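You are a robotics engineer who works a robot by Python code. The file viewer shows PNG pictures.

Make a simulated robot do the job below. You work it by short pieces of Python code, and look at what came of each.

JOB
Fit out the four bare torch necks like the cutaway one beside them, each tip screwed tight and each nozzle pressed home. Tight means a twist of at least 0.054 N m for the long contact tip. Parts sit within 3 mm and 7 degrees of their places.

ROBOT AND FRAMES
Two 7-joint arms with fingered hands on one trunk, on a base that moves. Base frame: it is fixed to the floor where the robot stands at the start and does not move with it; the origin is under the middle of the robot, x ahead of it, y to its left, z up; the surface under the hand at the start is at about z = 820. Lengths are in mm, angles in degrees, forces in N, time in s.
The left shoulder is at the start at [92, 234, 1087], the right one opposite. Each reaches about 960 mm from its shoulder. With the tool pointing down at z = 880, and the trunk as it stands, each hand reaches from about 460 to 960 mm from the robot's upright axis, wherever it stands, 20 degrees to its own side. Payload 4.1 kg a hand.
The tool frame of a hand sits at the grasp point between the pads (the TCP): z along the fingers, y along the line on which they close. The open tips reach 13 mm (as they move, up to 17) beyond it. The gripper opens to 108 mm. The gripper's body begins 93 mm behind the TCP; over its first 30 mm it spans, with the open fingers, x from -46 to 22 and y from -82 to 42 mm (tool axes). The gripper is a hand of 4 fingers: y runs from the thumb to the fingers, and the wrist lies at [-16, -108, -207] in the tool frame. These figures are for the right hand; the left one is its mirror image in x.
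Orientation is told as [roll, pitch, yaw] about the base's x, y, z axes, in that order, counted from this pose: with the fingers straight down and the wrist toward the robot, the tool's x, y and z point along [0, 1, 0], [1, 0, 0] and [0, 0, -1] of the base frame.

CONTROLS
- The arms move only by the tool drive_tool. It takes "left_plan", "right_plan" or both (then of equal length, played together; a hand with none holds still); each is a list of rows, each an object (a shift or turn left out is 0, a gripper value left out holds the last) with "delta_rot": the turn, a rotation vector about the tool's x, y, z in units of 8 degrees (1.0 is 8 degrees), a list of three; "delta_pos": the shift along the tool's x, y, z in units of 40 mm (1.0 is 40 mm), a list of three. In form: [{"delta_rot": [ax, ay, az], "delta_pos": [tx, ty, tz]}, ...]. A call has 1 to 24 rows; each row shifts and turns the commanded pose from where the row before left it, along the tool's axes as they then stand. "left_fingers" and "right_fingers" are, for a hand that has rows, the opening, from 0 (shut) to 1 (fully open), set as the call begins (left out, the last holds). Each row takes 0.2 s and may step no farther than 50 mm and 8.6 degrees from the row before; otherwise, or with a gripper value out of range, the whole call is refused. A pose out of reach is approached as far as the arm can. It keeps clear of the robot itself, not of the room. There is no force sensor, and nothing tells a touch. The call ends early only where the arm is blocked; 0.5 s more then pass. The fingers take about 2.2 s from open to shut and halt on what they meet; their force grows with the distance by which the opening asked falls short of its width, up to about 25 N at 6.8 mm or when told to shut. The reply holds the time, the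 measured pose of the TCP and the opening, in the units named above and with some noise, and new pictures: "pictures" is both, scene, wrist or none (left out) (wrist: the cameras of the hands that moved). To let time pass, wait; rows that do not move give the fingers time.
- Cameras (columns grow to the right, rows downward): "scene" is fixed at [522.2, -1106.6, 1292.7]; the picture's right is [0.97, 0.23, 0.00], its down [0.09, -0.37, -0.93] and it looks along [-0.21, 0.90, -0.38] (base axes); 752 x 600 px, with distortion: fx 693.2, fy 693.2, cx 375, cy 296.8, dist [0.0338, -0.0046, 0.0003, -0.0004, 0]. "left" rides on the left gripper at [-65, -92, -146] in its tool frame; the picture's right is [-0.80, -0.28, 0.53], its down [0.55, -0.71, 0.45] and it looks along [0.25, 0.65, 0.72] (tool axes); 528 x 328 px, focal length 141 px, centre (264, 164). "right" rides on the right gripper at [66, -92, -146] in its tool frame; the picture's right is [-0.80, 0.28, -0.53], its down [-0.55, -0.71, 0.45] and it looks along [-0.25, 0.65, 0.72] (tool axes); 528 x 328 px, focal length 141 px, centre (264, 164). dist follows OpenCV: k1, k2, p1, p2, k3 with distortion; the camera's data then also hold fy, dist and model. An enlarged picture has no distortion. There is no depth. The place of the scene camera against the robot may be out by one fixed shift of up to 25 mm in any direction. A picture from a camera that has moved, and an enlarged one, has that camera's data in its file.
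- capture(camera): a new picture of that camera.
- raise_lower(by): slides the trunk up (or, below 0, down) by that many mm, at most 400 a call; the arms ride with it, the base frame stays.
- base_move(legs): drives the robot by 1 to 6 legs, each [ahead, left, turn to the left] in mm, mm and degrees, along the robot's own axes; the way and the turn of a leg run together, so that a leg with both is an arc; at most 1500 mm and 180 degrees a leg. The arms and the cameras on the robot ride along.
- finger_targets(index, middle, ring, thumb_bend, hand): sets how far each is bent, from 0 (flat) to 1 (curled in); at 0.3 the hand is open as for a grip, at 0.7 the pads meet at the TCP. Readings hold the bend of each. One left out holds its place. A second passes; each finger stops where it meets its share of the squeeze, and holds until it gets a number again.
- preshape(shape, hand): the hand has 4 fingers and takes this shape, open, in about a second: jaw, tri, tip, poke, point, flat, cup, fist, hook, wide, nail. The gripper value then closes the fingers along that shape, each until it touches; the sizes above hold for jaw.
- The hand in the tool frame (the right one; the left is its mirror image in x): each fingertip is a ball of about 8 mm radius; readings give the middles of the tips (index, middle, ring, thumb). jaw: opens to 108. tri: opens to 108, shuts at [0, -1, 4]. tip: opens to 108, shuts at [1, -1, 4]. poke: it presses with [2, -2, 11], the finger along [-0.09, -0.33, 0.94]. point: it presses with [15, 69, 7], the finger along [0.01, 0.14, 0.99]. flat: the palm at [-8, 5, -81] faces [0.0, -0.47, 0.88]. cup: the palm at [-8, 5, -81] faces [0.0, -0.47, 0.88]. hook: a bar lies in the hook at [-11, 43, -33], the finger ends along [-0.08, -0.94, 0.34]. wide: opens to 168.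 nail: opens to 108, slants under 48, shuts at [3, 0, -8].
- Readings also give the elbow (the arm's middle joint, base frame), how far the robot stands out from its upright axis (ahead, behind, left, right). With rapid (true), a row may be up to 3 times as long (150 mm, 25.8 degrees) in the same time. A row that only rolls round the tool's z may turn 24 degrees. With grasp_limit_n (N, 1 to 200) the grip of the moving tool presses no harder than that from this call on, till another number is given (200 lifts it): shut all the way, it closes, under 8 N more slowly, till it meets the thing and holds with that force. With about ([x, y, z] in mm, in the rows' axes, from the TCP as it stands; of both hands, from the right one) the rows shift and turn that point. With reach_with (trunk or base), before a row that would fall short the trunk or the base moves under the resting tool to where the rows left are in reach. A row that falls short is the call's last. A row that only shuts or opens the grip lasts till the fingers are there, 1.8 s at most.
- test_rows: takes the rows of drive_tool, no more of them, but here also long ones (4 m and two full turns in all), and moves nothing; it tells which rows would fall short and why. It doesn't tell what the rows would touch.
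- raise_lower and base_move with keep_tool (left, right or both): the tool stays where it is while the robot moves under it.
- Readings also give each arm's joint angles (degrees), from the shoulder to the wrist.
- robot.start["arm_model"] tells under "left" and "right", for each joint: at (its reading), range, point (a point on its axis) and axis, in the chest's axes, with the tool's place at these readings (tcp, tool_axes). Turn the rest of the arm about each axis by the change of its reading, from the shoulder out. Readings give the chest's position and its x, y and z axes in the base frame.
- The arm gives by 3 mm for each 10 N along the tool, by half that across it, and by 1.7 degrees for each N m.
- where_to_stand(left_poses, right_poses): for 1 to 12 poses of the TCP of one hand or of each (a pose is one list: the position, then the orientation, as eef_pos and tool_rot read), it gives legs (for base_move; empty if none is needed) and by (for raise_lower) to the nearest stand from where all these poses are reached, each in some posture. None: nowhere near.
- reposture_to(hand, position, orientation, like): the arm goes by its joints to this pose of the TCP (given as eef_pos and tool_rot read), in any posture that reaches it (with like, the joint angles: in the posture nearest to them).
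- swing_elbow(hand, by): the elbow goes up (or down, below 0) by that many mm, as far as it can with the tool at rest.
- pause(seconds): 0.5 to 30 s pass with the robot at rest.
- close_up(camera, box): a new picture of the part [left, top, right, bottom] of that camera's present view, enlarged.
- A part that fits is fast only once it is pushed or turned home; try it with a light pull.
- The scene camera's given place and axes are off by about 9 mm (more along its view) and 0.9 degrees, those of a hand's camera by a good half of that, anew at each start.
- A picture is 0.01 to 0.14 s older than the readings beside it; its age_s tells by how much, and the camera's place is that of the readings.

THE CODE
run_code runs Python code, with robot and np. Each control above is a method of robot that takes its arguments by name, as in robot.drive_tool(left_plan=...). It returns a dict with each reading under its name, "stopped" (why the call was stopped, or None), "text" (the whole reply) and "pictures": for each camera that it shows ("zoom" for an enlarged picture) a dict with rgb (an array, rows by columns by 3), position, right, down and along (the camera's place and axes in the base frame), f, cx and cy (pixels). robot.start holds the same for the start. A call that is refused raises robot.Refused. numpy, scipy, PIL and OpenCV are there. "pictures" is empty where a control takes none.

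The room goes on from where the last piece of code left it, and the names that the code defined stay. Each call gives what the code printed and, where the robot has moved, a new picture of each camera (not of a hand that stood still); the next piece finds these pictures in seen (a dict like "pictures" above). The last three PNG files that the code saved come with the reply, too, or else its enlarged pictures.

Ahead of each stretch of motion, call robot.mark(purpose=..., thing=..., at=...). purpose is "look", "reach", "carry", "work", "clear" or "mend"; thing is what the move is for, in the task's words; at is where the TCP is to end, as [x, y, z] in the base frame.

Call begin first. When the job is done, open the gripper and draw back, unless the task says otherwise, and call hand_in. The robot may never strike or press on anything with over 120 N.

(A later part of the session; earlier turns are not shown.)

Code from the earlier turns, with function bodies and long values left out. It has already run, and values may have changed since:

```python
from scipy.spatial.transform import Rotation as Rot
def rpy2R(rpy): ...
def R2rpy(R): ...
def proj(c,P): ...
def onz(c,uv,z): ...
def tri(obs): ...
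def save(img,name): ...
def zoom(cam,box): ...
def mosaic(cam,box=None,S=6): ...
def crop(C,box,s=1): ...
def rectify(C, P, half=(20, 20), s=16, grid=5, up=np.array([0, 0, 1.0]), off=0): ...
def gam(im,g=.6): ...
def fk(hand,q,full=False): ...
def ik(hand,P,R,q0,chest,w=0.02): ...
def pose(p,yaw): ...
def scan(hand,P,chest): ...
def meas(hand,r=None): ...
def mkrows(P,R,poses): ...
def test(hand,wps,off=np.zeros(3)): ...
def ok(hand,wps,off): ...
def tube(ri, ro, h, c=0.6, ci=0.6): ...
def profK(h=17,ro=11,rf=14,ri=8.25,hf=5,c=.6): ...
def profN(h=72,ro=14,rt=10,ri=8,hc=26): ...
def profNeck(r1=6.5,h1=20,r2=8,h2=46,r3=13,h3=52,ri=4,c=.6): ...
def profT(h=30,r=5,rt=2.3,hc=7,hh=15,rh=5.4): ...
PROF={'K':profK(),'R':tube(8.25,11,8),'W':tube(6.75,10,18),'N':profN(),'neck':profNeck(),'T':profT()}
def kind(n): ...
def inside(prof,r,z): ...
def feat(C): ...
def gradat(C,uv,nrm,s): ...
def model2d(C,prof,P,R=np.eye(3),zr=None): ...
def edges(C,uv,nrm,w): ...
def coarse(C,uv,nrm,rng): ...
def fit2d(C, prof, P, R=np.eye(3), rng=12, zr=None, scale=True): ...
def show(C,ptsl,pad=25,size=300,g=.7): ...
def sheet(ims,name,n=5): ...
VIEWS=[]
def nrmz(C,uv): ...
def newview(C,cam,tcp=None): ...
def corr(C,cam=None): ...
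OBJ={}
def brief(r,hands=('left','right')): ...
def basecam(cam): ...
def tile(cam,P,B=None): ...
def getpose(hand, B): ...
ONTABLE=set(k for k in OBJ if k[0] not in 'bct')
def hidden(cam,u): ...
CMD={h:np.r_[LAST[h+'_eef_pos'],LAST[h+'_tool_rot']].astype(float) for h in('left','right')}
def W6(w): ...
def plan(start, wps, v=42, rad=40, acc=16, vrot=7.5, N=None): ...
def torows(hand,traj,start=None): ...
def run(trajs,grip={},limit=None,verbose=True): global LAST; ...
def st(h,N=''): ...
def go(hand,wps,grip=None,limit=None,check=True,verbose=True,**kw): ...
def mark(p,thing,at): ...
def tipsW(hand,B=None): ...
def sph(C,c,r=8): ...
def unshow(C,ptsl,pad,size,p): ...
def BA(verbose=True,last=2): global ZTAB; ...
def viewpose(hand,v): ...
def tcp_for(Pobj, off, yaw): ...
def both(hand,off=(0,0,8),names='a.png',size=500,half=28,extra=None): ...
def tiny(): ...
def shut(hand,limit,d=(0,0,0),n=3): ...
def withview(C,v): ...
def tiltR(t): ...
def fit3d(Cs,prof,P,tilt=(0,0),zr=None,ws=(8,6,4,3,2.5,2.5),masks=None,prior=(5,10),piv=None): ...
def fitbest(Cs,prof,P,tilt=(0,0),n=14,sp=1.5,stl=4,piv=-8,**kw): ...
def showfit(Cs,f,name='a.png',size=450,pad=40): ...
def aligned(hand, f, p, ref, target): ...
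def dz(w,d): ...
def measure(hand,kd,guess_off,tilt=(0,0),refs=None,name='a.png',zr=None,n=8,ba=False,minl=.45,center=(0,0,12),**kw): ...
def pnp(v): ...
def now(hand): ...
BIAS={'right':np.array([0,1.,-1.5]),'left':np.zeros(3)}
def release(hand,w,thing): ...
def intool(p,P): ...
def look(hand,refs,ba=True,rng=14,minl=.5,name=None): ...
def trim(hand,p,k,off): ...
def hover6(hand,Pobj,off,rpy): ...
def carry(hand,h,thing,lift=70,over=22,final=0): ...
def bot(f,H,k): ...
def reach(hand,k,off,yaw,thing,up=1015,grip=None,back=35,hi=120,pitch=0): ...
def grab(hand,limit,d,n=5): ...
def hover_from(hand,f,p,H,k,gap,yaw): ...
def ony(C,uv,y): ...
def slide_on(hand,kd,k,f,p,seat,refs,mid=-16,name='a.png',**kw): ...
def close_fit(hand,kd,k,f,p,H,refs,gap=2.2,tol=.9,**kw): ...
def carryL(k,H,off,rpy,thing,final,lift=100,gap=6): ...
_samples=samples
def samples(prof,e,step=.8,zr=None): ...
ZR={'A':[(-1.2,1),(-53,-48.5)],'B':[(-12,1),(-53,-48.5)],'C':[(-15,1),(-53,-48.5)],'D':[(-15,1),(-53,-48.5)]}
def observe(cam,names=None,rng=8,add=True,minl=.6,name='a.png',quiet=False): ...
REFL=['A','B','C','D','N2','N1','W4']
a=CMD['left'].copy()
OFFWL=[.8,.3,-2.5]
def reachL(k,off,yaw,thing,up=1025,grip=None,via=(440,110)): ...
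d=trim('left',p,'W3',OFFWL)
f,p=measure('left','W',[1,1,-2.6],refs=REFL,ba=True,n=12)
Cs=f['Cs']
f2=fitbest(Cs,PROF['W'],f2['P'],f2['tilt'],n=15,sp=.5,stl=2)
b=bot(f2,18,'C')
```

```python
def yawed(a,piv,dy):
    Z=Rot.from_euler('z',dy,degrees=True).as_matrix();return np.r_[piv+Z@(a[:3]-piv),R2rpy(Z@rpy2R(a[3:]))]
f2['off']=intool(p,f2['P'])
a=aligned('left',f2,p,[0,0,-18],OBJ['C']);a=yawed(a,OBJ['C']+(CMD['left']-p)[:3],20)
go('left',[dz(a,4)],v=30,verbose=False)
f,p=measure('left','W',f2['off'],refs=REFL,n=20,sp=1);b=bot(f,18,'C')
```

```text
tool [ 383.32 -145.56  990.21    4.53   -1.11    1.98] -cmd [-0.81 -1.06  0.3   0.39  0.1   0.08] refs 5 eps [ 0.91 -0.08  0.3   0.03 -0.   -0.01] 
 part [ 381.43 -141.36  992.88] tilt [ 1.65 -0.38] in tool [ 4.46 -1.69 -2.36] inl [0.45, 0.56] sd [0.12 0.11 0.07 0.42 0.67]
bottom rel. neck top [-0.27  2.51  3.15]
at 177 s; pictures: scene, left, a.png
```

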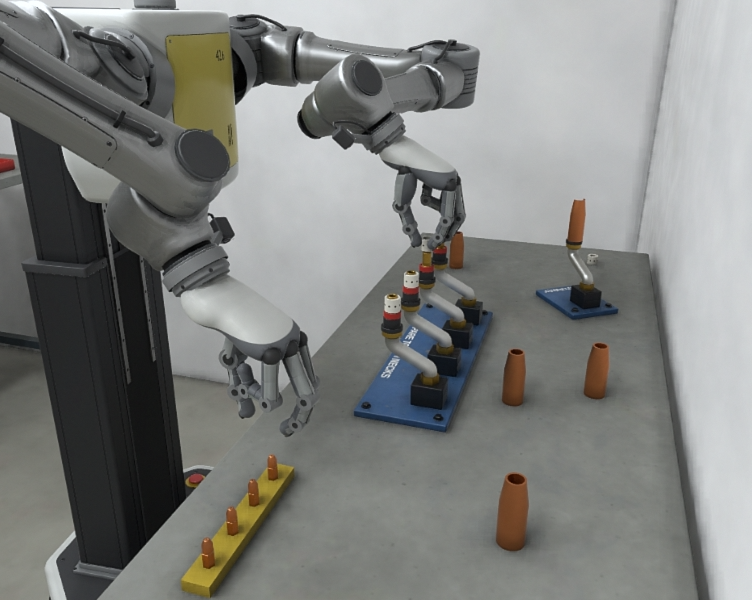

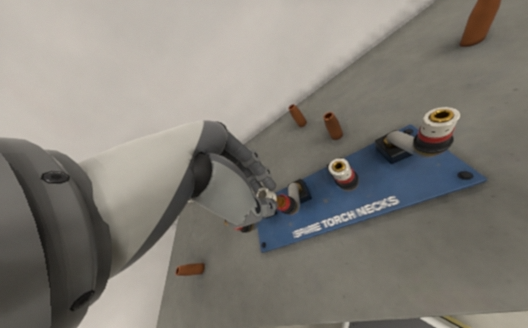

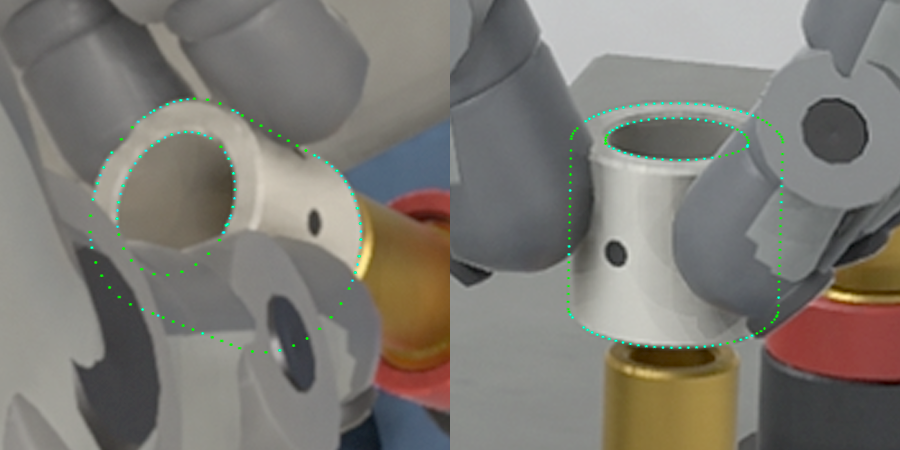

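```python
f,p,b=close_fit('left','W','C',f,p,18,REFL,gap=2.0,sp=.8,stl=2)
def push_W(hand,k,b,f,refs):
    a=CMD[hand].copy();a[:3]-=b
    go(hand,[dz(a,.5),dz(a,-3),dz(a,-20)],v=[2,2.5,7],rad=.5,verbose=False)
    f,p=measure(hand,'W',f['off'],refs=refs,n=5,sp=.8,stl=2);b=bot(f,18,k);return f,p,b
if np.hypot(*b[:2])<1.1: f,p,b=push_W('left','C',b,f,REFL)
```

```text
tool [ 384.14 -147.07  988.91    2.62   -0.89    2.  ] -cmd [-0.36 -0.5   0.03  0.11 -0.11  0.06] refs 6 eps [-0.09  0.74 -0.12  0.04  0.   -0.04] 
 part [ 382.25 -142.91  991.67] tilt [-0.29 -0.33] in tool [ 4.34 -1.69 -2.59] inl [0.43, 0.51] sd [0.12 0.11 0.08 0.42 0.72]
bottom rel. neck top [0.54 0.35 1.92]
tool [ 383.93 -147.44  967.96    2.58   -0.86    1.99] -cmd [-0.03 -0.53  1.    0.08 -0.09  0.05] refs 4 eps [-1.65  0.2  -0.46  0.04 -0.01 -0.02] 
 part [ 382.1  -142.83  970.53] tilt [-1.56 -0.29] in tool [ 4.79 -1.63 -2.38] inl [0.38, 0.54] sd [0.11 0.13 0.09 0.55 0.72]
bottom rel. neck top [  0.37   0.03 -19.21]
at 180 s; pictures: scene, left, a.png
```

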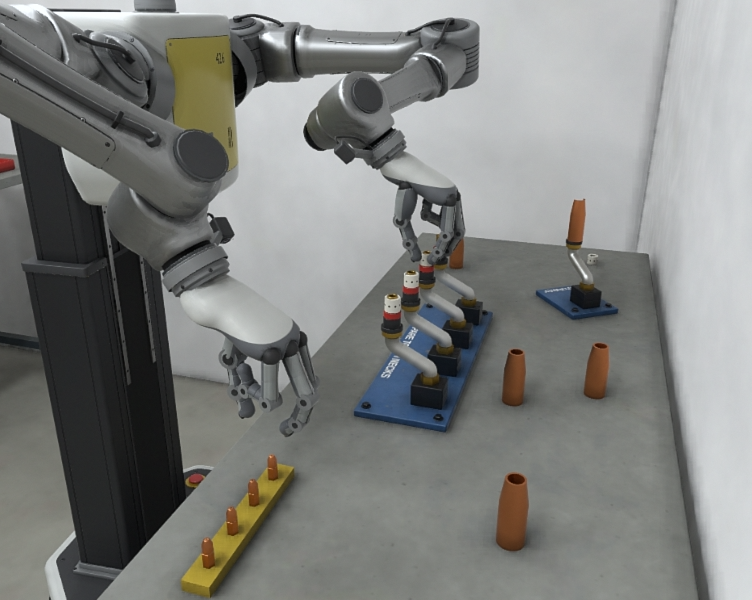

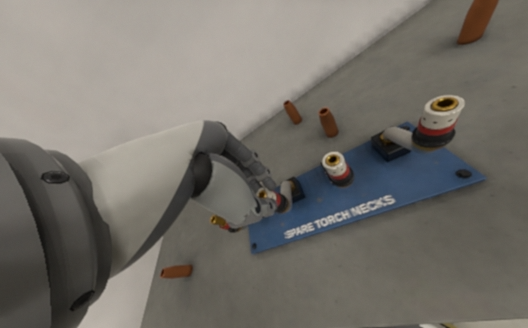

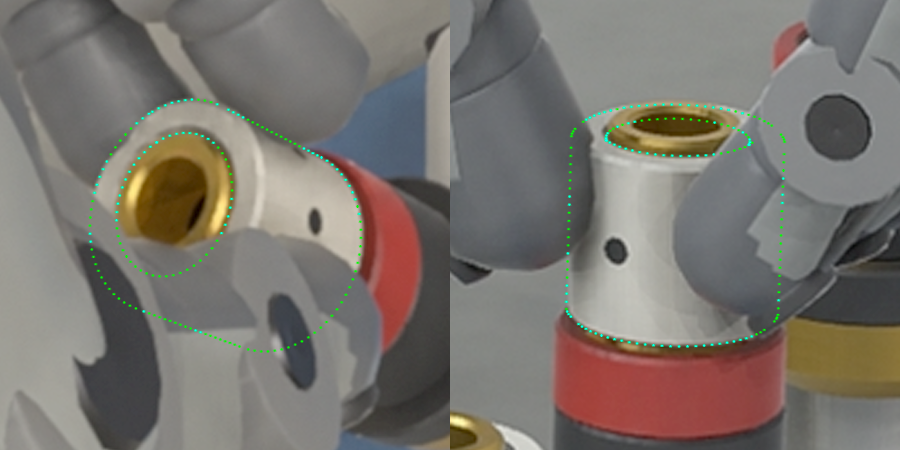

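```python
ZR['C']=ZR['A'];OFFWL=[.3,0,-2.5]
release('left',38,'white gas diffuser')
reachL('W4',OFFWL,0,'white gas diffuser',via=(455,160))
p=look('left',['W4','N4','N3'],rng=14);d=trim('left',p,'W4',OFFWL)
assert np.linalg.norm(d)<3.2 and 'W4' in VIEWS[-1]['obs']
grab('left',10,d,n=6);ONTABLE.discard('W4')
h=hover6('left',OBJ['D']+[0,0,18+6],[1.5,0,-2.6],[0,-1.5,-2]);mark('carry','white gas diffuser',dz(h,-26));c=CMD['left'].copy()
go('left',[dz(c,90),np.r_[490,200,1020,h[3:]],np.r_[h[0]+12,h[1]+45,h[2]+35,h[3:]],dz(h,20),h],rad=[70,90,40,14,0],v=[35,42,42,32,12])
REFL=['A','B','C','D','N2','N1','N3','N4']
f,p=measure('left','W',[1.5,0,-2.6],refs=REFL,ba=True,n=24,sp=2);b=bot(f,18,'D')
```

```text
[left t=185.8 n=21] at [657.7 310.1 836.4   0.2  -0.2   0.3] err [-1.75 -1.35  0.35  0.2  -0.2   0.3 ] w=37.6 tips=[[-8.8, 26.9, 4.4], [9.0, 25.6, 4.2], [26.8, -8.6, -60.4], [1.7, -27.5, 3.5]] elbow=[251.0, 450.6, 1163.4]
left W4:0.94(-2.0,-4.3)
tool [657.62 310.75 836.17   0.35  -0.14   0.09] -cmd [-1.83 -0.71  0.12  0.35 -0.14  0.09] eps [-0.69  0.08 -0.41 -0.   -0.    0.  ]
W4 in tool [ 0.99  1.13 -2.9 ] trim [1.13 0.69 0.4 ]
[left t=187.4 n=6] at [659.9 311.5 836.8   0.2  -0.2   0.3] err [-0.68 -0.65  0.35  0.2  -0.2   0.3 ] w=12.8 tips=[[-10.0, 12.4, 4.0], [9.8, 12.3, 3.7], [26.9, -6.5, -63.7], [0.6, -16.6, 2.9]] elbow=[250.7, 445.8, 1170.8]
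[left t=191.3 n=17] at [388.8 -56.5 993.7   0.1  -1.3  -1.8] err [-1.53 -1.16  1.06  0.1   0.2   0.2 ] w=10.6 tips=[[-8.9, 10.1, 4.6], [9.8, 11.4, 3.8], [27.0, -4.5, -71.2], [0.6, -16.6, 2.9]] elbow=[343.5, 299.8, 1235.3]
left B:0.87(3.1,0.7) C:0.91(1.5,0.5) D:0.43(-0.2,-0.4)X N2:0.89(1.7,-0.3) N3:0.89(1.3,-1.1) N4:0.88(-0.1,-0.7)
tool [389.36 -56.73 993.08   0.15  -1.35  -1.88] -cmd [-0.97 -1.39  0.44  0.15  0.15  0.12] refs 5 eps [ 0.18  0.12 -0.06 -0.01  0.03  0.06] 
 part [388.59 -57.34 995.26] tilt [-0.33 -0.15] in tool [-0.63 -0.7  -2.2 ] inl [0.67, 0.47] sd [0.11 0.09 0.08 0.44 0.58]
bottom rel. neck top [-0.88 -3.59  5.53]
at 191 s; pictures: scene, left, a.png
```

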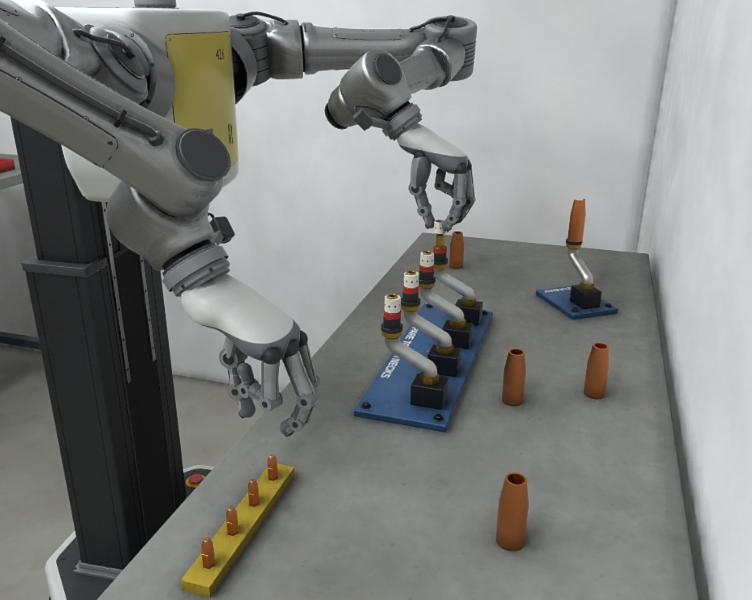

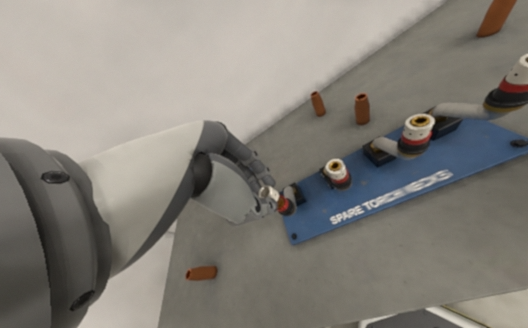

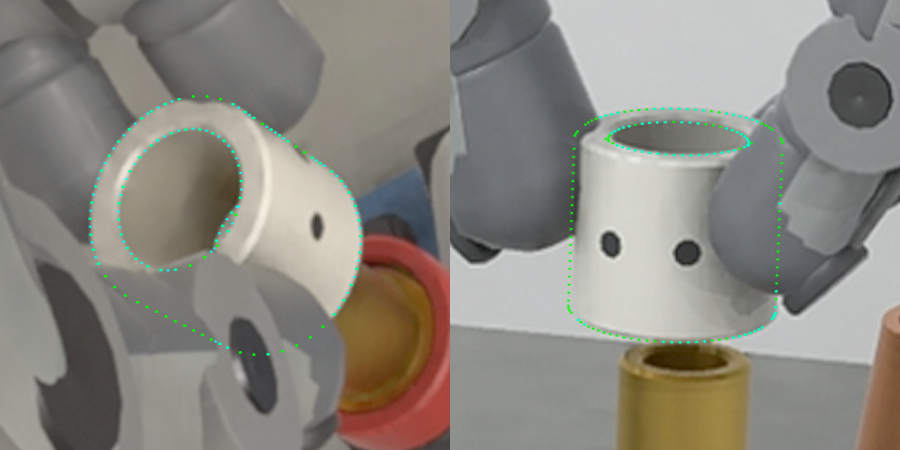

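```python
f,p,b=close_fit('left','W','D',f,p,18,REFL,gap=2.2,sp=.8,stl=2)
if np.hypot(*b[:2])<1.1: f,p,b=push_W('left','D',b,f,REFL)
```

```text
tool [391.01 -52.48 989.37   0.08  -1.37  -1.9 ] -cmd [-0.24 -0.65  0.06 -0.25 -0.04  0.11] refs 6 eps [ 0.05  0.25  0.39  0.05  0.01 -0.05] 
 part [390.18 -53.1  991.67] tilt [-0.71  0.29] in tool [-0.64 -0.75 -2.32] inl [0.63, 0.47] sd [0.11 0.1  0.08 0.45 0.65]
bottom rel. neck top [0.57 0.53 1.94]
tool [389.86 -53.08 968.37   0.53  -1.33  -1.94] -cmd [-0.82 -0.72  1.01  0.2   0.    0.07] refs 6 eps [-0.64 -0.58 -0.18 -0.04  0.02  0.  ] 
 part [389.16 -54.23 971.77] tilt [1.32 0.83] in tool [-1.13 -0.59 -3.42] inl [0.7, 0.5] sd [0.09 0.09 0.08 0.43 0.53]
bottom rel. neck top [ -0.62   0.04 -17.95]
at 194 s; pictures: scene, left, a.png
```

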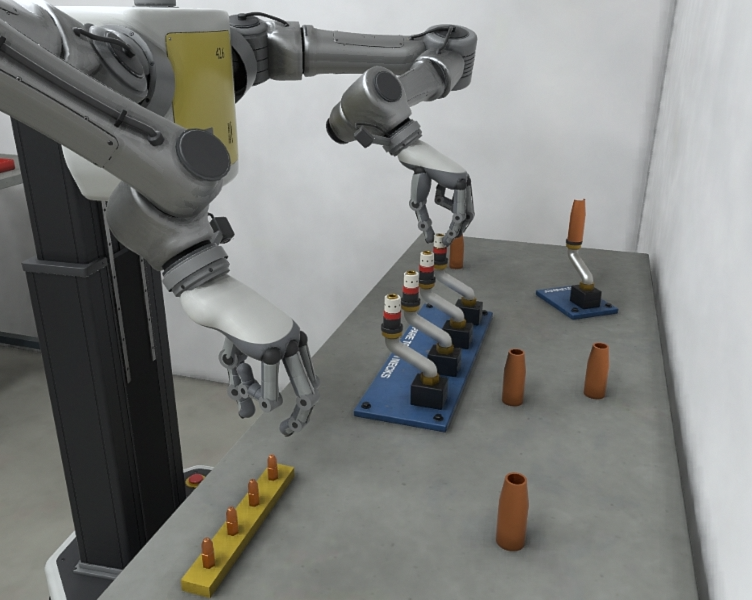

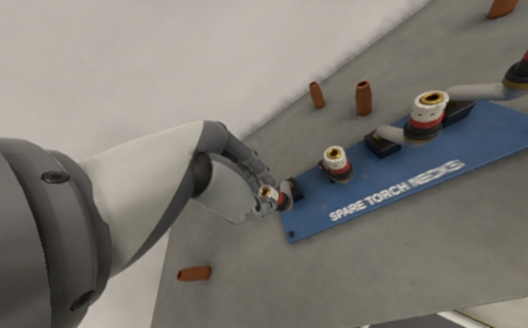

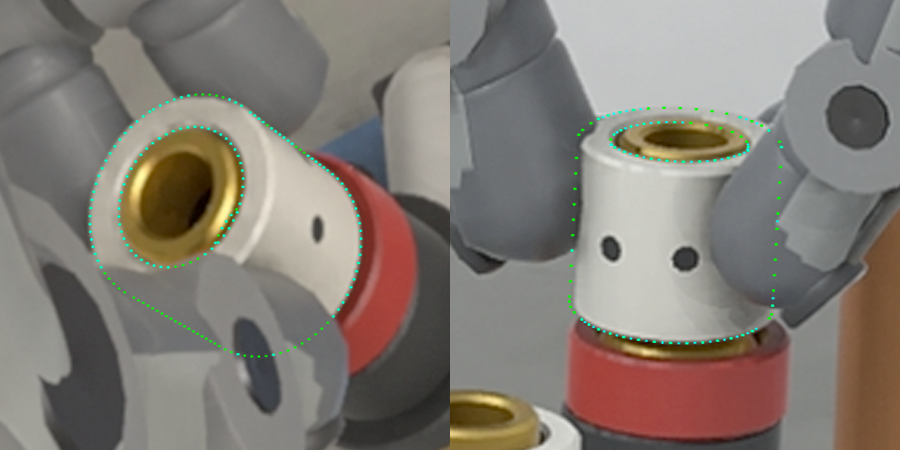

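```python
a=CMD['left'].copy();a[:3]+=[.4,0,-1.9];go('left',[a],v=3,verbose=False)
release('left',44,'white gas diffuser');ZR['D']=ZR['A']
c=CMD['left'].copy();N4=OBJ['N4'];mark('reach','gas nozzle',N4+[0,0,-35])
go('left',[np.r_[c[:2],1010,c[3:]],[N4[0],N4[1]-50,1005,-20],[N4[0],N4[1],945,-22]],rad=[28,50,0],v=[28,42,30])
Bs=basecam('scene');ims=[]
for k in 'ABCD': ims.append(rectify(tile('scene',OBJ[k]-[0,0,25],Bs),OBJ[k]-[0,0,22],(18,36),7))
save(gam(np.hstack(ims),.75),'b.png')
ims=[rectify(tile('scene',OBJ[k],Bs),OBJ[k]-[0,0,14],(10,22),14) for k in('T1','T2','T3','T4')]
save(gam(np.hstack(ims),.85),'a.png')
```

```text
[left t=200.2 n=11] at [389.1 225.1 946.2  -0.2   0.  -21.7] err [ 0.08 -2.7   1.2  -0.2   0.    0.3 ] w=42.8 tips=[[-10.2, 29.6, 3.7], [8.3, 28.7, 4.3], [27.1, -7.9, -60.2], [3.0, -30.2, 3.1]] elbow=[132.5, 517.2, 1339.3]
at 200 s; pictures: scene, left, b.png, a.png
```

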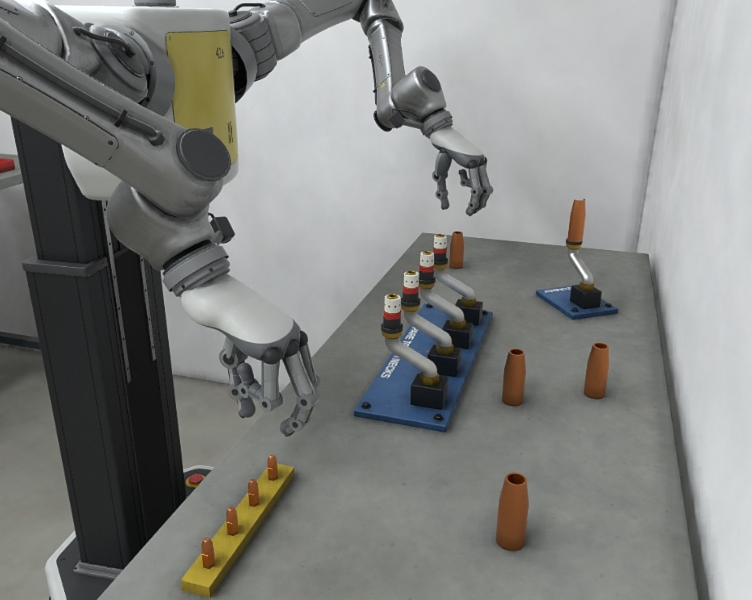

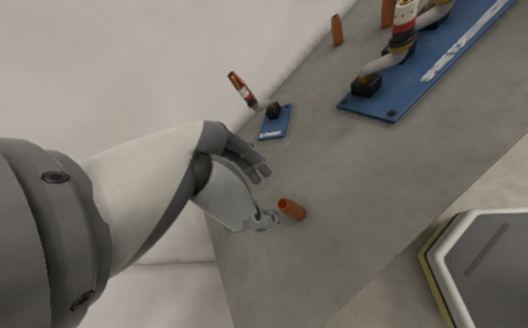

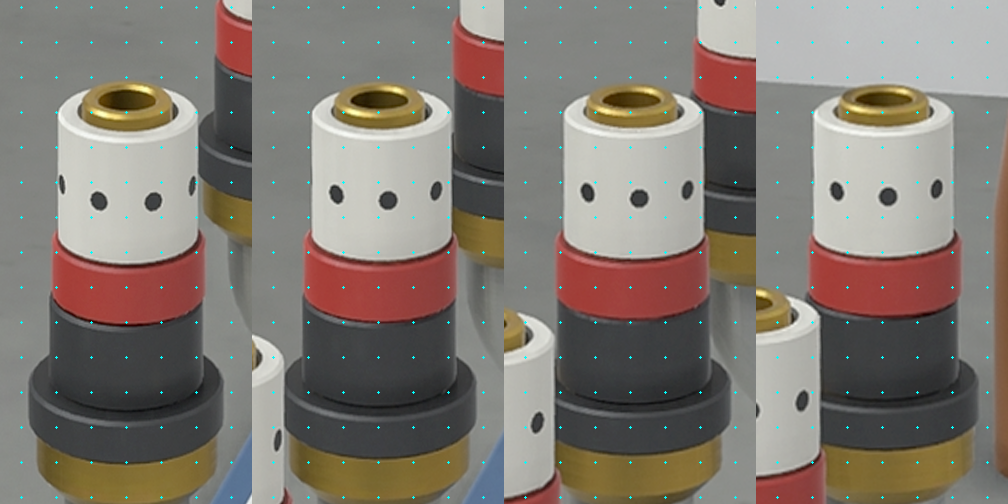

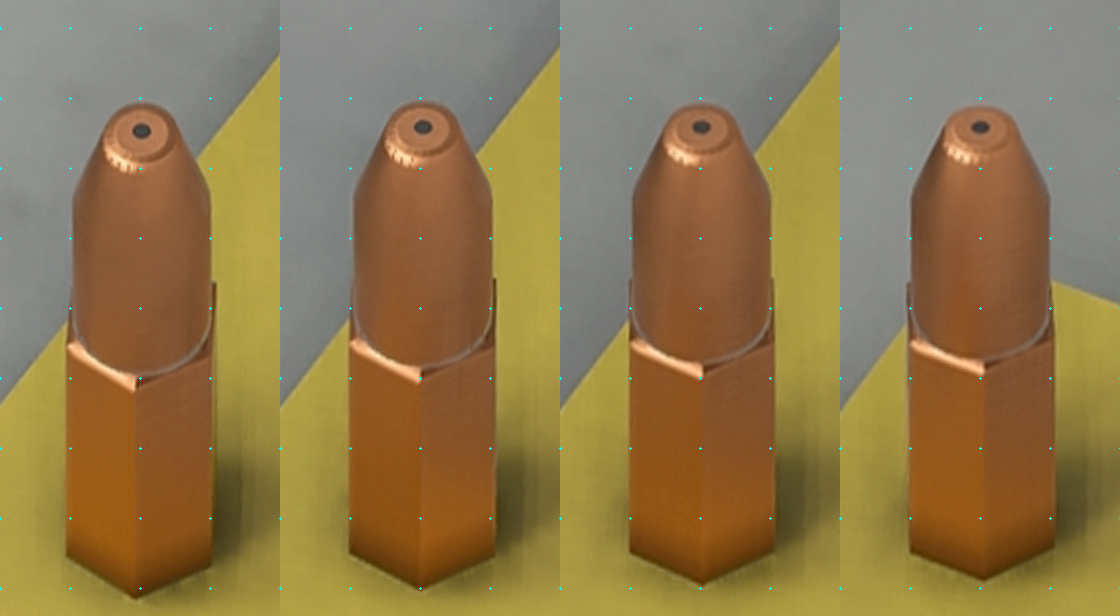

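```python
TP=dict(H=28.7,hh=13.8,r=4.9,hc=6.2,rt=2.8,ht=.7,rf=2.0,rv=5.77,rth=3.7,L=0.)
def tipmodel(e,tp,step=.5):
    H,hh,rv=tp['H'],tp['hh'],tp['rv'];L=tp['L']
    low=[(.01,-H-L,0),(tp['rth']-.6,-H-L,0),(tp['rth'],-H-L+.6,0),(tp['rth'],-H,0)] if L else [(.01,-H,0)]
    prof=low+[(5.0,-H,0),(5.0,-hh,0),(tp['r'],-hh,0),(tp['r'],-tp['hc'],0),(tp['rt'],-tp['ht'],0),(tp['rf'],0,0),(.62,0,1),(.01,0,0)]
    X,T,ID=_samples(prof,e,step);m=(X[:,2]>-hh+1.5)|(X[:,2]<-H-.8);X=[X[m]];T=[T[m]]
    V=np.array([[rv*np.cos(a),rv*np.sin(a),0] for a in np.arange(6)*np.pi/3]);Nn=(V+np.roll(V,-1,0))/2;front=((e[:2]-Nn[:,:2])*Nn[:,:2]).sum(1)/25/np.hypot(*e[:2])*5
    for i in range(6):
        if front[i]>0 or front[i-1]>0:
            z=np.arange(-H+.5,-hh-.4,step);X.append(V[i]+z[:,None]*[0,0,1]);T.append(np.tile([0,0,1.],(len(z),1)))
        if front[i]>.1:
            t=np.arange(.08,.95,step/5.77)[:,None];d=V[(i+1)%6]-V[i]
            X.append(V[i]+t*d-[0,0,H]);T.append(np.tile(d/rv,(len(t),1)))
            t=np.array([.05,.12,.2,.8,.88,.95])[:,None];X.append(V[i]+t*d-[0,0,hh]);T.append(np.tile(d/rv,(len(t),1)))
    return np.vstack(X),np.vstack(T)
def TR(x): return tiltR(x[3:5])@Rot.from_euler('z',x[5],degrees=True).as_matrix()
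def tip2d(C,x,tp=TP):
    R=TR(x);X,T=tipmodel(R.T@(C['position']-x[:3]),tp);W=X@R.T+x[:3];uv=proj(C,W);t=proj(C,W+.05*T@R.T)-uv;t/=np.linalg.norm(t,axis=1)[:,None]
    return X,uv,np.stack([-t[:,1],t[:,0]],1)
def fittip(Cs,x0,pr=(3,3,3,6,6,30),ws=(6,4,3,2.5,2.5),tp=TP,xp=None):
    x=np.array(x0,float);xp=x.copy() if xp is None else np.array(xp,float);pr=np.array(pr,float)
    for w in ws:
        Js=[];ds=[];wts=[];out=[]
        for C in Cs:
            X,uv,n=tip2d(C,x,tp);d,wt=edges(C,uv,n,w);wt=wt*np.where(np.hypot(X[:,0],X[:,1])<1,3,1)
            Js.append(np.stack([((proj(C,X@TR(x+e).T+(x+e)[:3])-uv)*n).sum(1)/.02 for e in np.eye(6)*.02],1));ds.append(d);wts.append(wt);out.append(uv)
        J=np.vstack(Js);d=np.concatenate(ds);wt=np.concatenate(wts);dx=np.zeros(6)
        for it in range(10):
            res=d-J@dx;ww=wt/(1+(res/max(.7,w/4))**2)**1.5*.2
            Hh=J.T@(J*ww[:,None])+np.diag(1/pr**2);dx=np.linalg.solve(Hh,J.T@(ww*d)+(xp-x)/pr**2)
        x+=dx
    inl=(wt>0)&(abs(res)<1.0);k=np.cumsum([0]+[len(a) for a in ds])
    return dict(x=x,P=x[:3],tilt=x[3:5],phi=x[5],R=tiltR(x[3:5]),sd=np.sqrt(np.diag(np.linalg.inv(Hh))),inl=[round(float(inl[a:b].mean()),2) for a,b in zip(k,k[1:])],
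      n=float((np.minimum(wt,1)*np.exp(-.5*(res/.8)**2)).sum()/len(res)),pts=out,good=[o[inl[a:b]] for o,a,b in zip(out,k,k[1:])])
Bs=basecam('scene');TS={k:tile('scene',OBJ[k]-[0,0,14],Bs) for k in('T1','T2','T3','T4')}
XT={k:np.r_[OBJ[k]+[0,0,.6],0,0,-4.8] for k in TS}
def score(tp):
    s=0
    for k in TS:
        ff=fittip([TS[k]],XT[k],pr=(3,3,.05,.1,.1,10),tp=tp,ws=(3,2.5,2.5));s+=ff['n']
    return s/4
for k in TS: XT[k]=fittip([TS[k]],XT[k],pr=(3,3,.05,.1,.1,10))['x']
best=score(TP);print(best)
for st_ in (.3,.12):
    for key in ('H','hh','r','hc','rt','ht','rv'):
        for sg in(1,-1):
            while True:
                tp=dict(TP);tp[key]+=sg*st_;s=score(tp)
                if s>best+1e-3: best=s;TP.update(tp)
                else: break
print(best,TP)
ims=[]
for k in TS:
    ff=fittip([TS[k]],XT[k],pr=(3,3,.05,.1,.1,10));XT[k]=ff['x'];print(k,ff['x'],ff['inl']);ims.append(show(TS[k],[np.repeat(ff['pts'][0],2,0),np.repeat(ff['good'][0],2,0)],pad=8,size=330))
sheet(ims,'a.png')
```

```text
0.5996995471318032
0.8176780294983461 {'H': 28.279999999999998, 'hh': 13.680000000000001, 'r': 4.9, 'hc': 5.66, 'rt': 2.8, 'ht': 1.0, 'rf': 2.0, 'rv': 5.949999999999999, 'rth': 3.7, 'L': 0.0}
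T1 [ 268.37 -657.39  862.68    0.01    0.02   -4.68] [0.83]
T2 [ 272.15 -613.83  862.72    0.01    0.01   -4.7 ] [0.92]
T3 [ 275.96 -570.17  862.72    0.01    0.02   -5.16] [0.89]
T4 [ 279.68 -526.46  862.68    0.02   -0.02   -5.35] [0.91]
at 200 s; pictures: a.png
```

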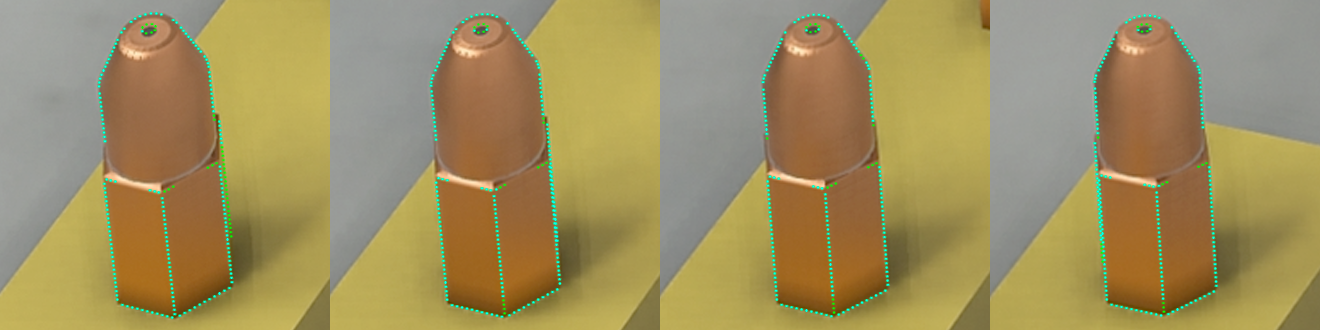

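```python
def tipviews(hand,c,refs,ba=False,minl=.45):
    B=basecam(hand);v=observe(hand,refs,rng=12,name=None,minl=minl,add=ba,quiet=True)
    if ba and v['obs']: BA(False)
    else: pnp(v)
    return [withview(tile(hand,c,B),v),tile('scene',c)],viewpose(hand,v),v
def besttip(Cs,x0,n=8,sp=1.,stl=2,sph_=0,**kw):
    rs=np.random.RandomState(1);best=None
    for i in range(n):
        x=np.array(x0,float)
        if i: 
            dt=rs.randn(2)*stl;x[:3]+=rs.randn(3)*sp+(tiltR(x[3:5])-tiltR(x[3:5]+dt))@[0,0,-18];x[3:5]+=dt;x[5]+=rs.uniform(-1,1)*sph_
        ff=fittip(Cs,x,xp=x0,**kw)
        if best is None or ff['n']>best['n']: best=ff
    return best
Cs,p,v=tipviews('right',XT['T4'][:3]-[0,0,14],['A','B','N1','N2'])
ff=besttip(Cs,XT['T4'],pr=(3,3,3,.3,.3,3));print(len(v['obs']),v['eps'],p-CMD['right'],ff['x'],ff['inl']);showfit(Cs,ff,'b.png',size=300,pad=15)
OFFT=[-.3,1.,-14.7]
g=np.r_[ff['P']-rpy2R([0,0,-35])@OFFT-(p-CMD['right'])[:3]*[1,1,0]+[0,0,1.8],0,0,-35];print(g)
mark('reach','long contact tip',g)
go('right',[dz(g,30),dz(g,1)],v=[25,12],rad=12,grip=27/108)
Cs,p,v=tipviews('right',XT['T4'][:3]-[0,0,14],['A','B','N1','N2'])
ff=besttip(Cs,ff['x'],pr=(3,3,3,.3,.3,3));print(len(v['obs']),v['eps'],p-CMD['right'],ff['x'],ff['inl'],'in tool',intool(p,ff['P']));showfit(Cs,ff,'a.png',pad=90)
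```

```text
2 [ 0.41 -0.29 -0.09 -0.    0.01 -0.1 ] [-0.27  1.15 -2.56 -0.24 -0.17 -0.09] [ 278.73 -524.26  860.89    0.04   -0.08   -5.36] [0.91, 0.96]
[ 278.35 -524.58  847.99    0.      0.    -35.  ]
[right t=202.2 n=8] at [ 277.6 -521.4  847.1    0.    -0.2  -34.9] err [-0.75  3.18 -1.89  0.   -0.2   0.1 ] w=25.5 tips=[[9.0, 20.5, 5.7], [-9.1, 20.9, 4.8], [-26.7, -7.9, -58.9], [-0.9, -21.8, 2.8]] elbow=[14.7, -663.2, 1276.0]
1 [-0.29 -0.59 -0.09  0.02  0.01 -0.11] [ 0.92  2.82 -2.7   0.05 -0.14 -0.14] [ 279.06 -524.48  860.99    0.02   -0.09   -7.28] [0.83, 0.5] in tool [ -2.33   1.42 -14.7 ]
at 202 s; pictures: scene, right, b.png, a.png
```

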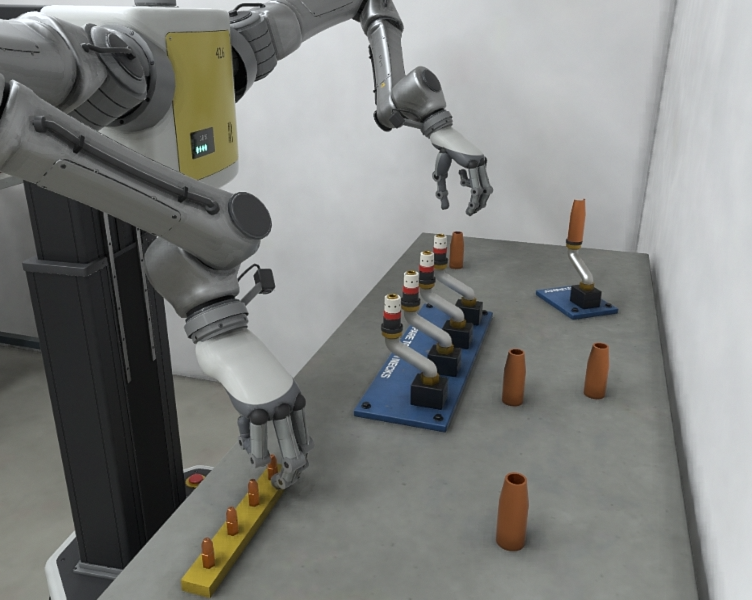

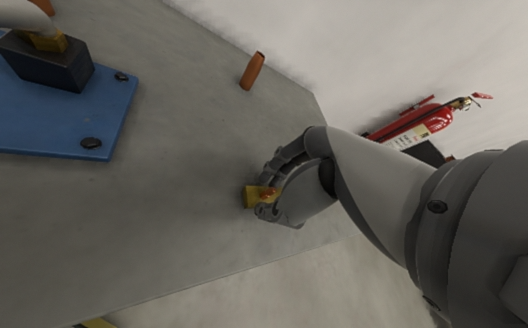

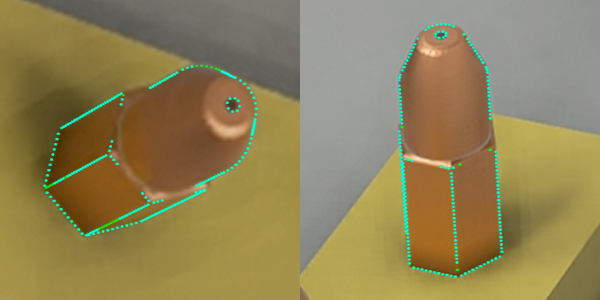

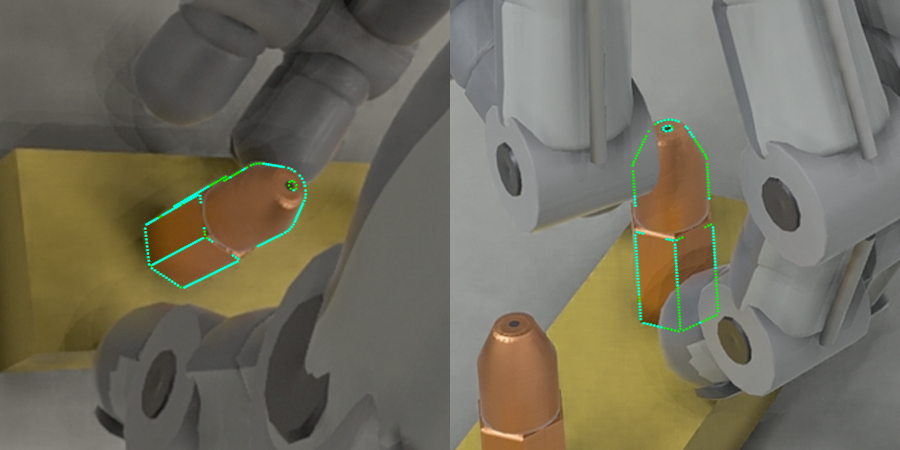

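```python
OFFT=[-.3,1.,-13.7]
d=rpy2R(p[3:])@(intool(p,ff['P'])-OFFT);g=CMD['right'].copy();g[:3]+=d;go('right',[g],v=4,verbose=False)
Cs,p,v=tipviews('right',ff['P']-[0,0,14],['A','B','N1','N2'])
ff=besttip(Cs,ff['x'],pr=(1,1,1,.3,.3,3),n=3,sp=.5);print(v['eps'],ff['x'],ff['inl'],'in tool',intool(p,ff['P']))
d=rpy2R(p[3:])@(intool(p,ff['P'])-OFFT);assert np.linalg.norm(d[:2])<1.6
run({'right':np.array([CMD['right']])},{'right':0},10)
Cs,p,v=tipviews('right',ff['P']-[0,0,14],['A','B','N1','N2'])
ff=besttip(Cs,ff['x']);print(v['eps'],ff['x'],ff['inl'],'in tool',intool(p,ff['P']));showfit(Cs,ff,'a.png',pad=70)
```

```text
[ 0.06  0.05  0.11 -0.   -0.02  0.01] [ 278.94 -524.71  861.14    0.     -0.09   -4.58] [0.82, 0.56] in tool [  1.16   0.7  -13.06]
[right t=204.7 n=1] at [ 276.6 -525.1  847.4    0.    -0.3  -34.9] err [-0.93  1.39 -2.59  0.   -0.3   0.1 ] w=5.0 tips=[[9.0, 5.9, 3.4], [-9.9, 5.8, 2.9], [-27.0, -7.7, -64.1], [0.8, -8.3, 2.4]] elbow=[9.7, -664.4, 1281.6]
[ 0.04  0.    0.09 -0.   -0.02  0.  ] [ 278.27 -525.91  861.7     0.51    0.75    3.57] [0.38, 0.2] in tool [ -0.1    1.33 -13.57]
at 205 s; pictures: scene, right, a.png
```

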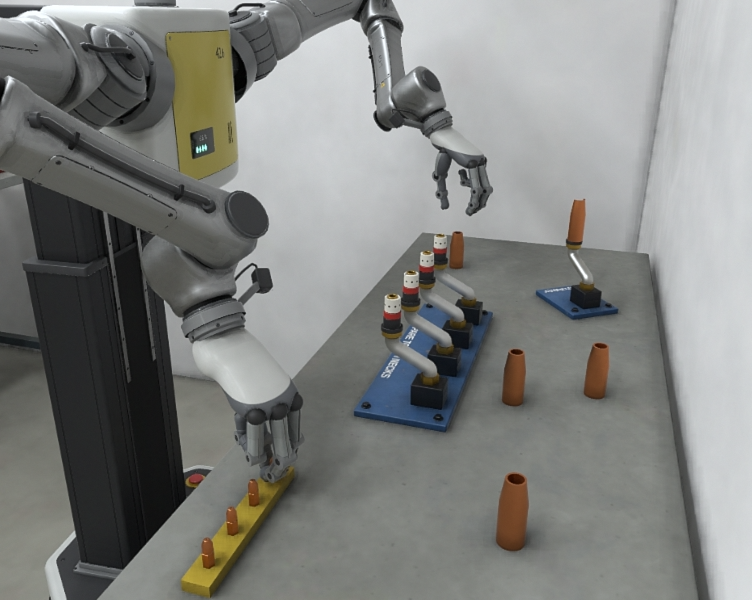

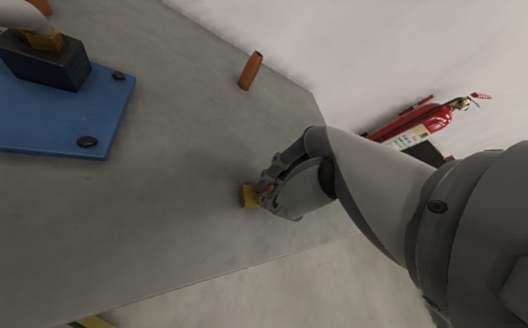

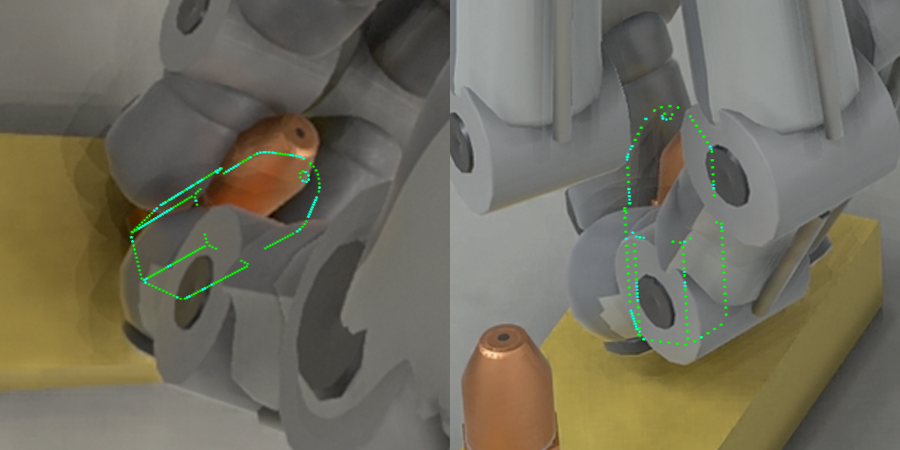

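```python
mark('mend','long contact tip',CMD['right'])
run({'right':np.array([CMD['right']])},{'right':27/108},verbose=False)
g0=CMD['right'].copy()
go('right',[dz(g0,30)],v=18,verbose=False)
LAST=robot.preshape(shape='tip',hand='right');st('right')
Cs,p,v=tipviews('right',XT['T4'][:3]-[0,0,14],['A','B','N1','N2'])
ff=besttip(Cs,np.r_[278.9,-524.5,861,0,0,-5],n=12,sph_=20);print(v['eps'],ff['x'],ff['inl'],'in tool',intool(p,ff['P']));showfit(Cs,ff,'a.png',pad=70)
```

```text
[right t=207.7 n=] at [ 276.1 -525.4  878.6   -0.1   -0.2  -35.1] err [-1.43  1.09 -1.39 -0.1  -0.2  -0.1 ] w=104.6 tips=[[0.9, 55.8, 4.9], [-10.5, -4.4, -47.1], [-26.6, -7.9, -59.8], [-7.2, -60.5, 1.5]] elbow=[-3.0, -657.2, 1301.9]
[-0.24 -0.22 -0.3   0.01  0.05 -0.04] [ 278.71 -524.71  861.16    0.31    0.11    0.01] [0.91, 0.94] in tool [ 1.24  1.03 17.95]
at 208 s; pictures: scene, right, a.png
```

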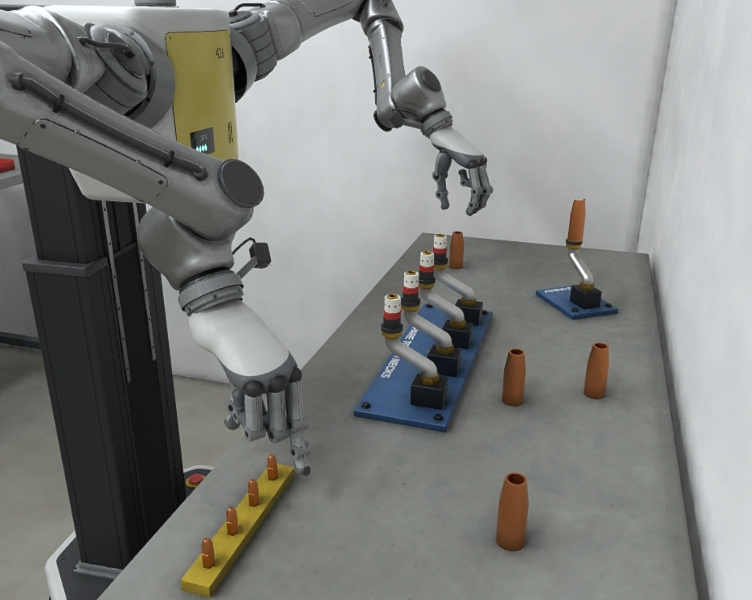

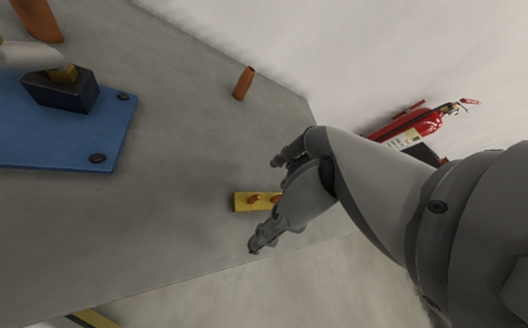

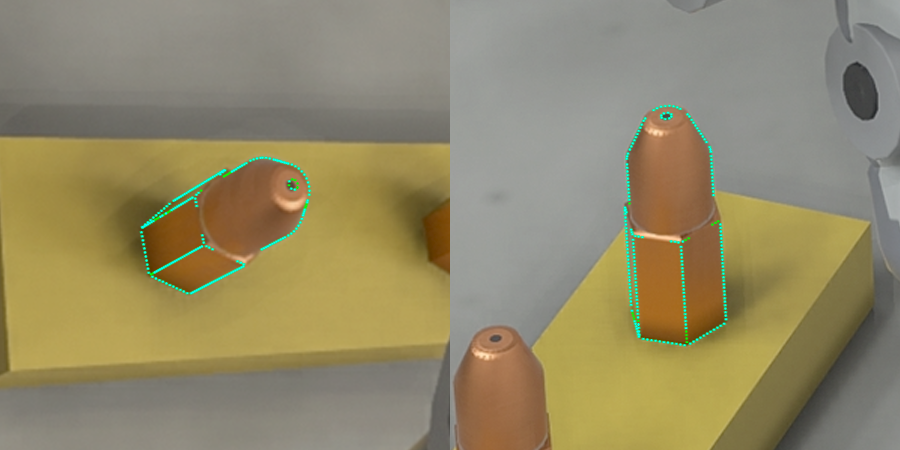

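```python
OFFT=[.8,-.3,-13.7];PT=ff['P'].copy()
rpy=[0,-3,-30];g=np.r_[PT-[0,0,17.5]-rpy2R(rpy)@[.8,-.3,3.8]-(p-CMD['right'])[:3]+[0,0,.8],rpy]
mark('reach','long contact tip',g)
go('right',[g],v=6,grip=25/108)
Cs,p,v=tipviews('right',PT-[0,0,14],['A','B','N1','N2'])
ff=besttip(Cs,ff['x'],pr=(1,1,1,.3,.3,3),n=3,sp=.5);print(v['eps'],ff['x'],ff['inl'],'grip point in tool',intool(p,ff['P']-[0,0,17.5]));showfit(Cs,ff,'a.png',pad=80)
```

```text
[right t=209.4 n=6] at [ 277.1 -525.6  848.6    0.1   -3.2  -30.2] err [-1.69  1.21 -0.56  0.1  -0.2  -0.2 ] w=29.9 tips=[[-0.1, 21.8, 3.7], [-9.2, -3.7, -50.9], [-26.6, -7.9, -59.8], [-0.6, -24.2, 3.3]] elbow=[4.2, -661.0, 1286.0]
[-0.07 -0.37  0.26  0.01 -0.05 -0.07] [ 278.46 -524.58  861.05    0.31    0.      1.17] [0.78, 0.61] grip point in tool [ 0.8  -0.44  5.39]
at 209 s; pictures: scene, right, a.png
```

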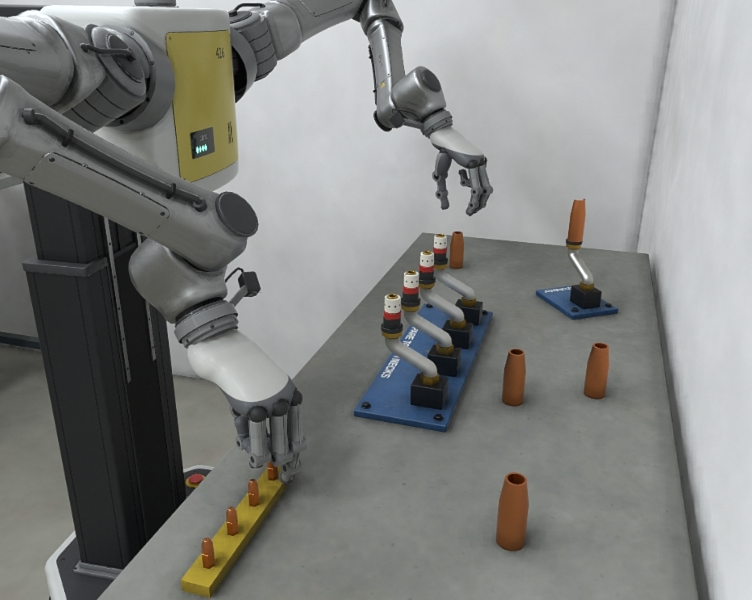

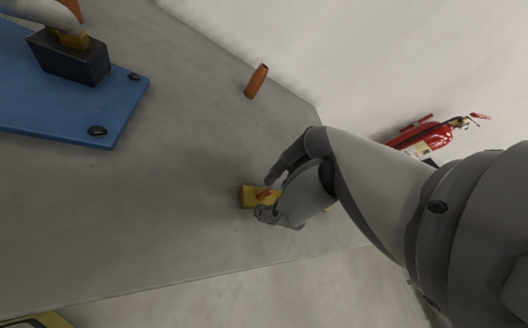

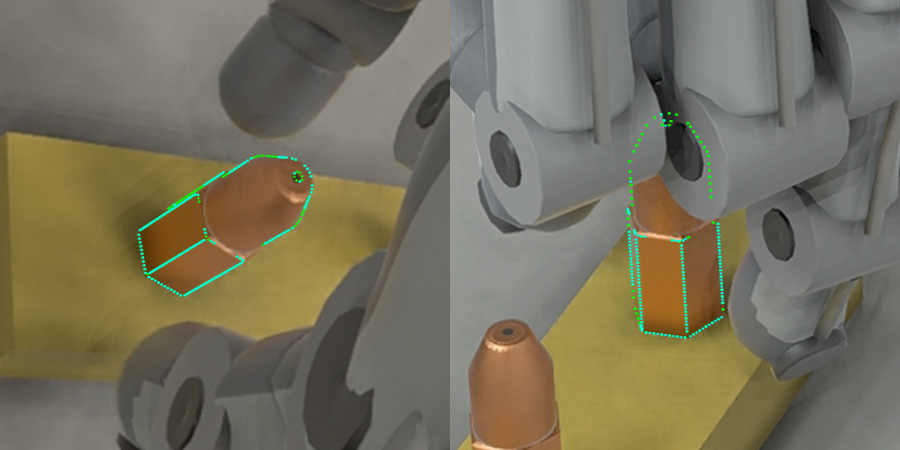

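```python
shut('right',10,d=(0,0,-1.9),n=6)
Cs,p,v=tipviews('right',PT-[0,0,14],['A','B','N1','N2'])
ff=besttip(Cs,ff['x'],n=16,sp=1,stl=4);print(v['eps'],ff['x'],ff['inl'],'grip point in tool',intool(p,ff['P']+ff['R']@[0,0,-17.5]));showfit(Cs,ff,'a.png',pad=70)
```

```text
[right t=211.1 n=6] at [ 277.6 -525.6  846.4    0.2   -3.2  -30.2] err [-1.19  1.21 -0.86  0.2  -0.2  -0.2 ] w=7.1 tips=[[1.5, 9.3, 4.1], [-9.6, -3.5, -57.0], [-26.8, -6.8, -64.4], [0.1, -14.1, 4.1]] elbow=[9.2, -662.2, 1281.7]
[-0.15 -0.09 -0.34  0.01  0.05 -0.02] [ 277.89 -523.54  861.44   -1.1    -1.32   -6.15] [0.5, 0.44] grip point in tool [ 1.09 -1.61  2.37]
at 211 s; pictures: scene, right, a.png
```

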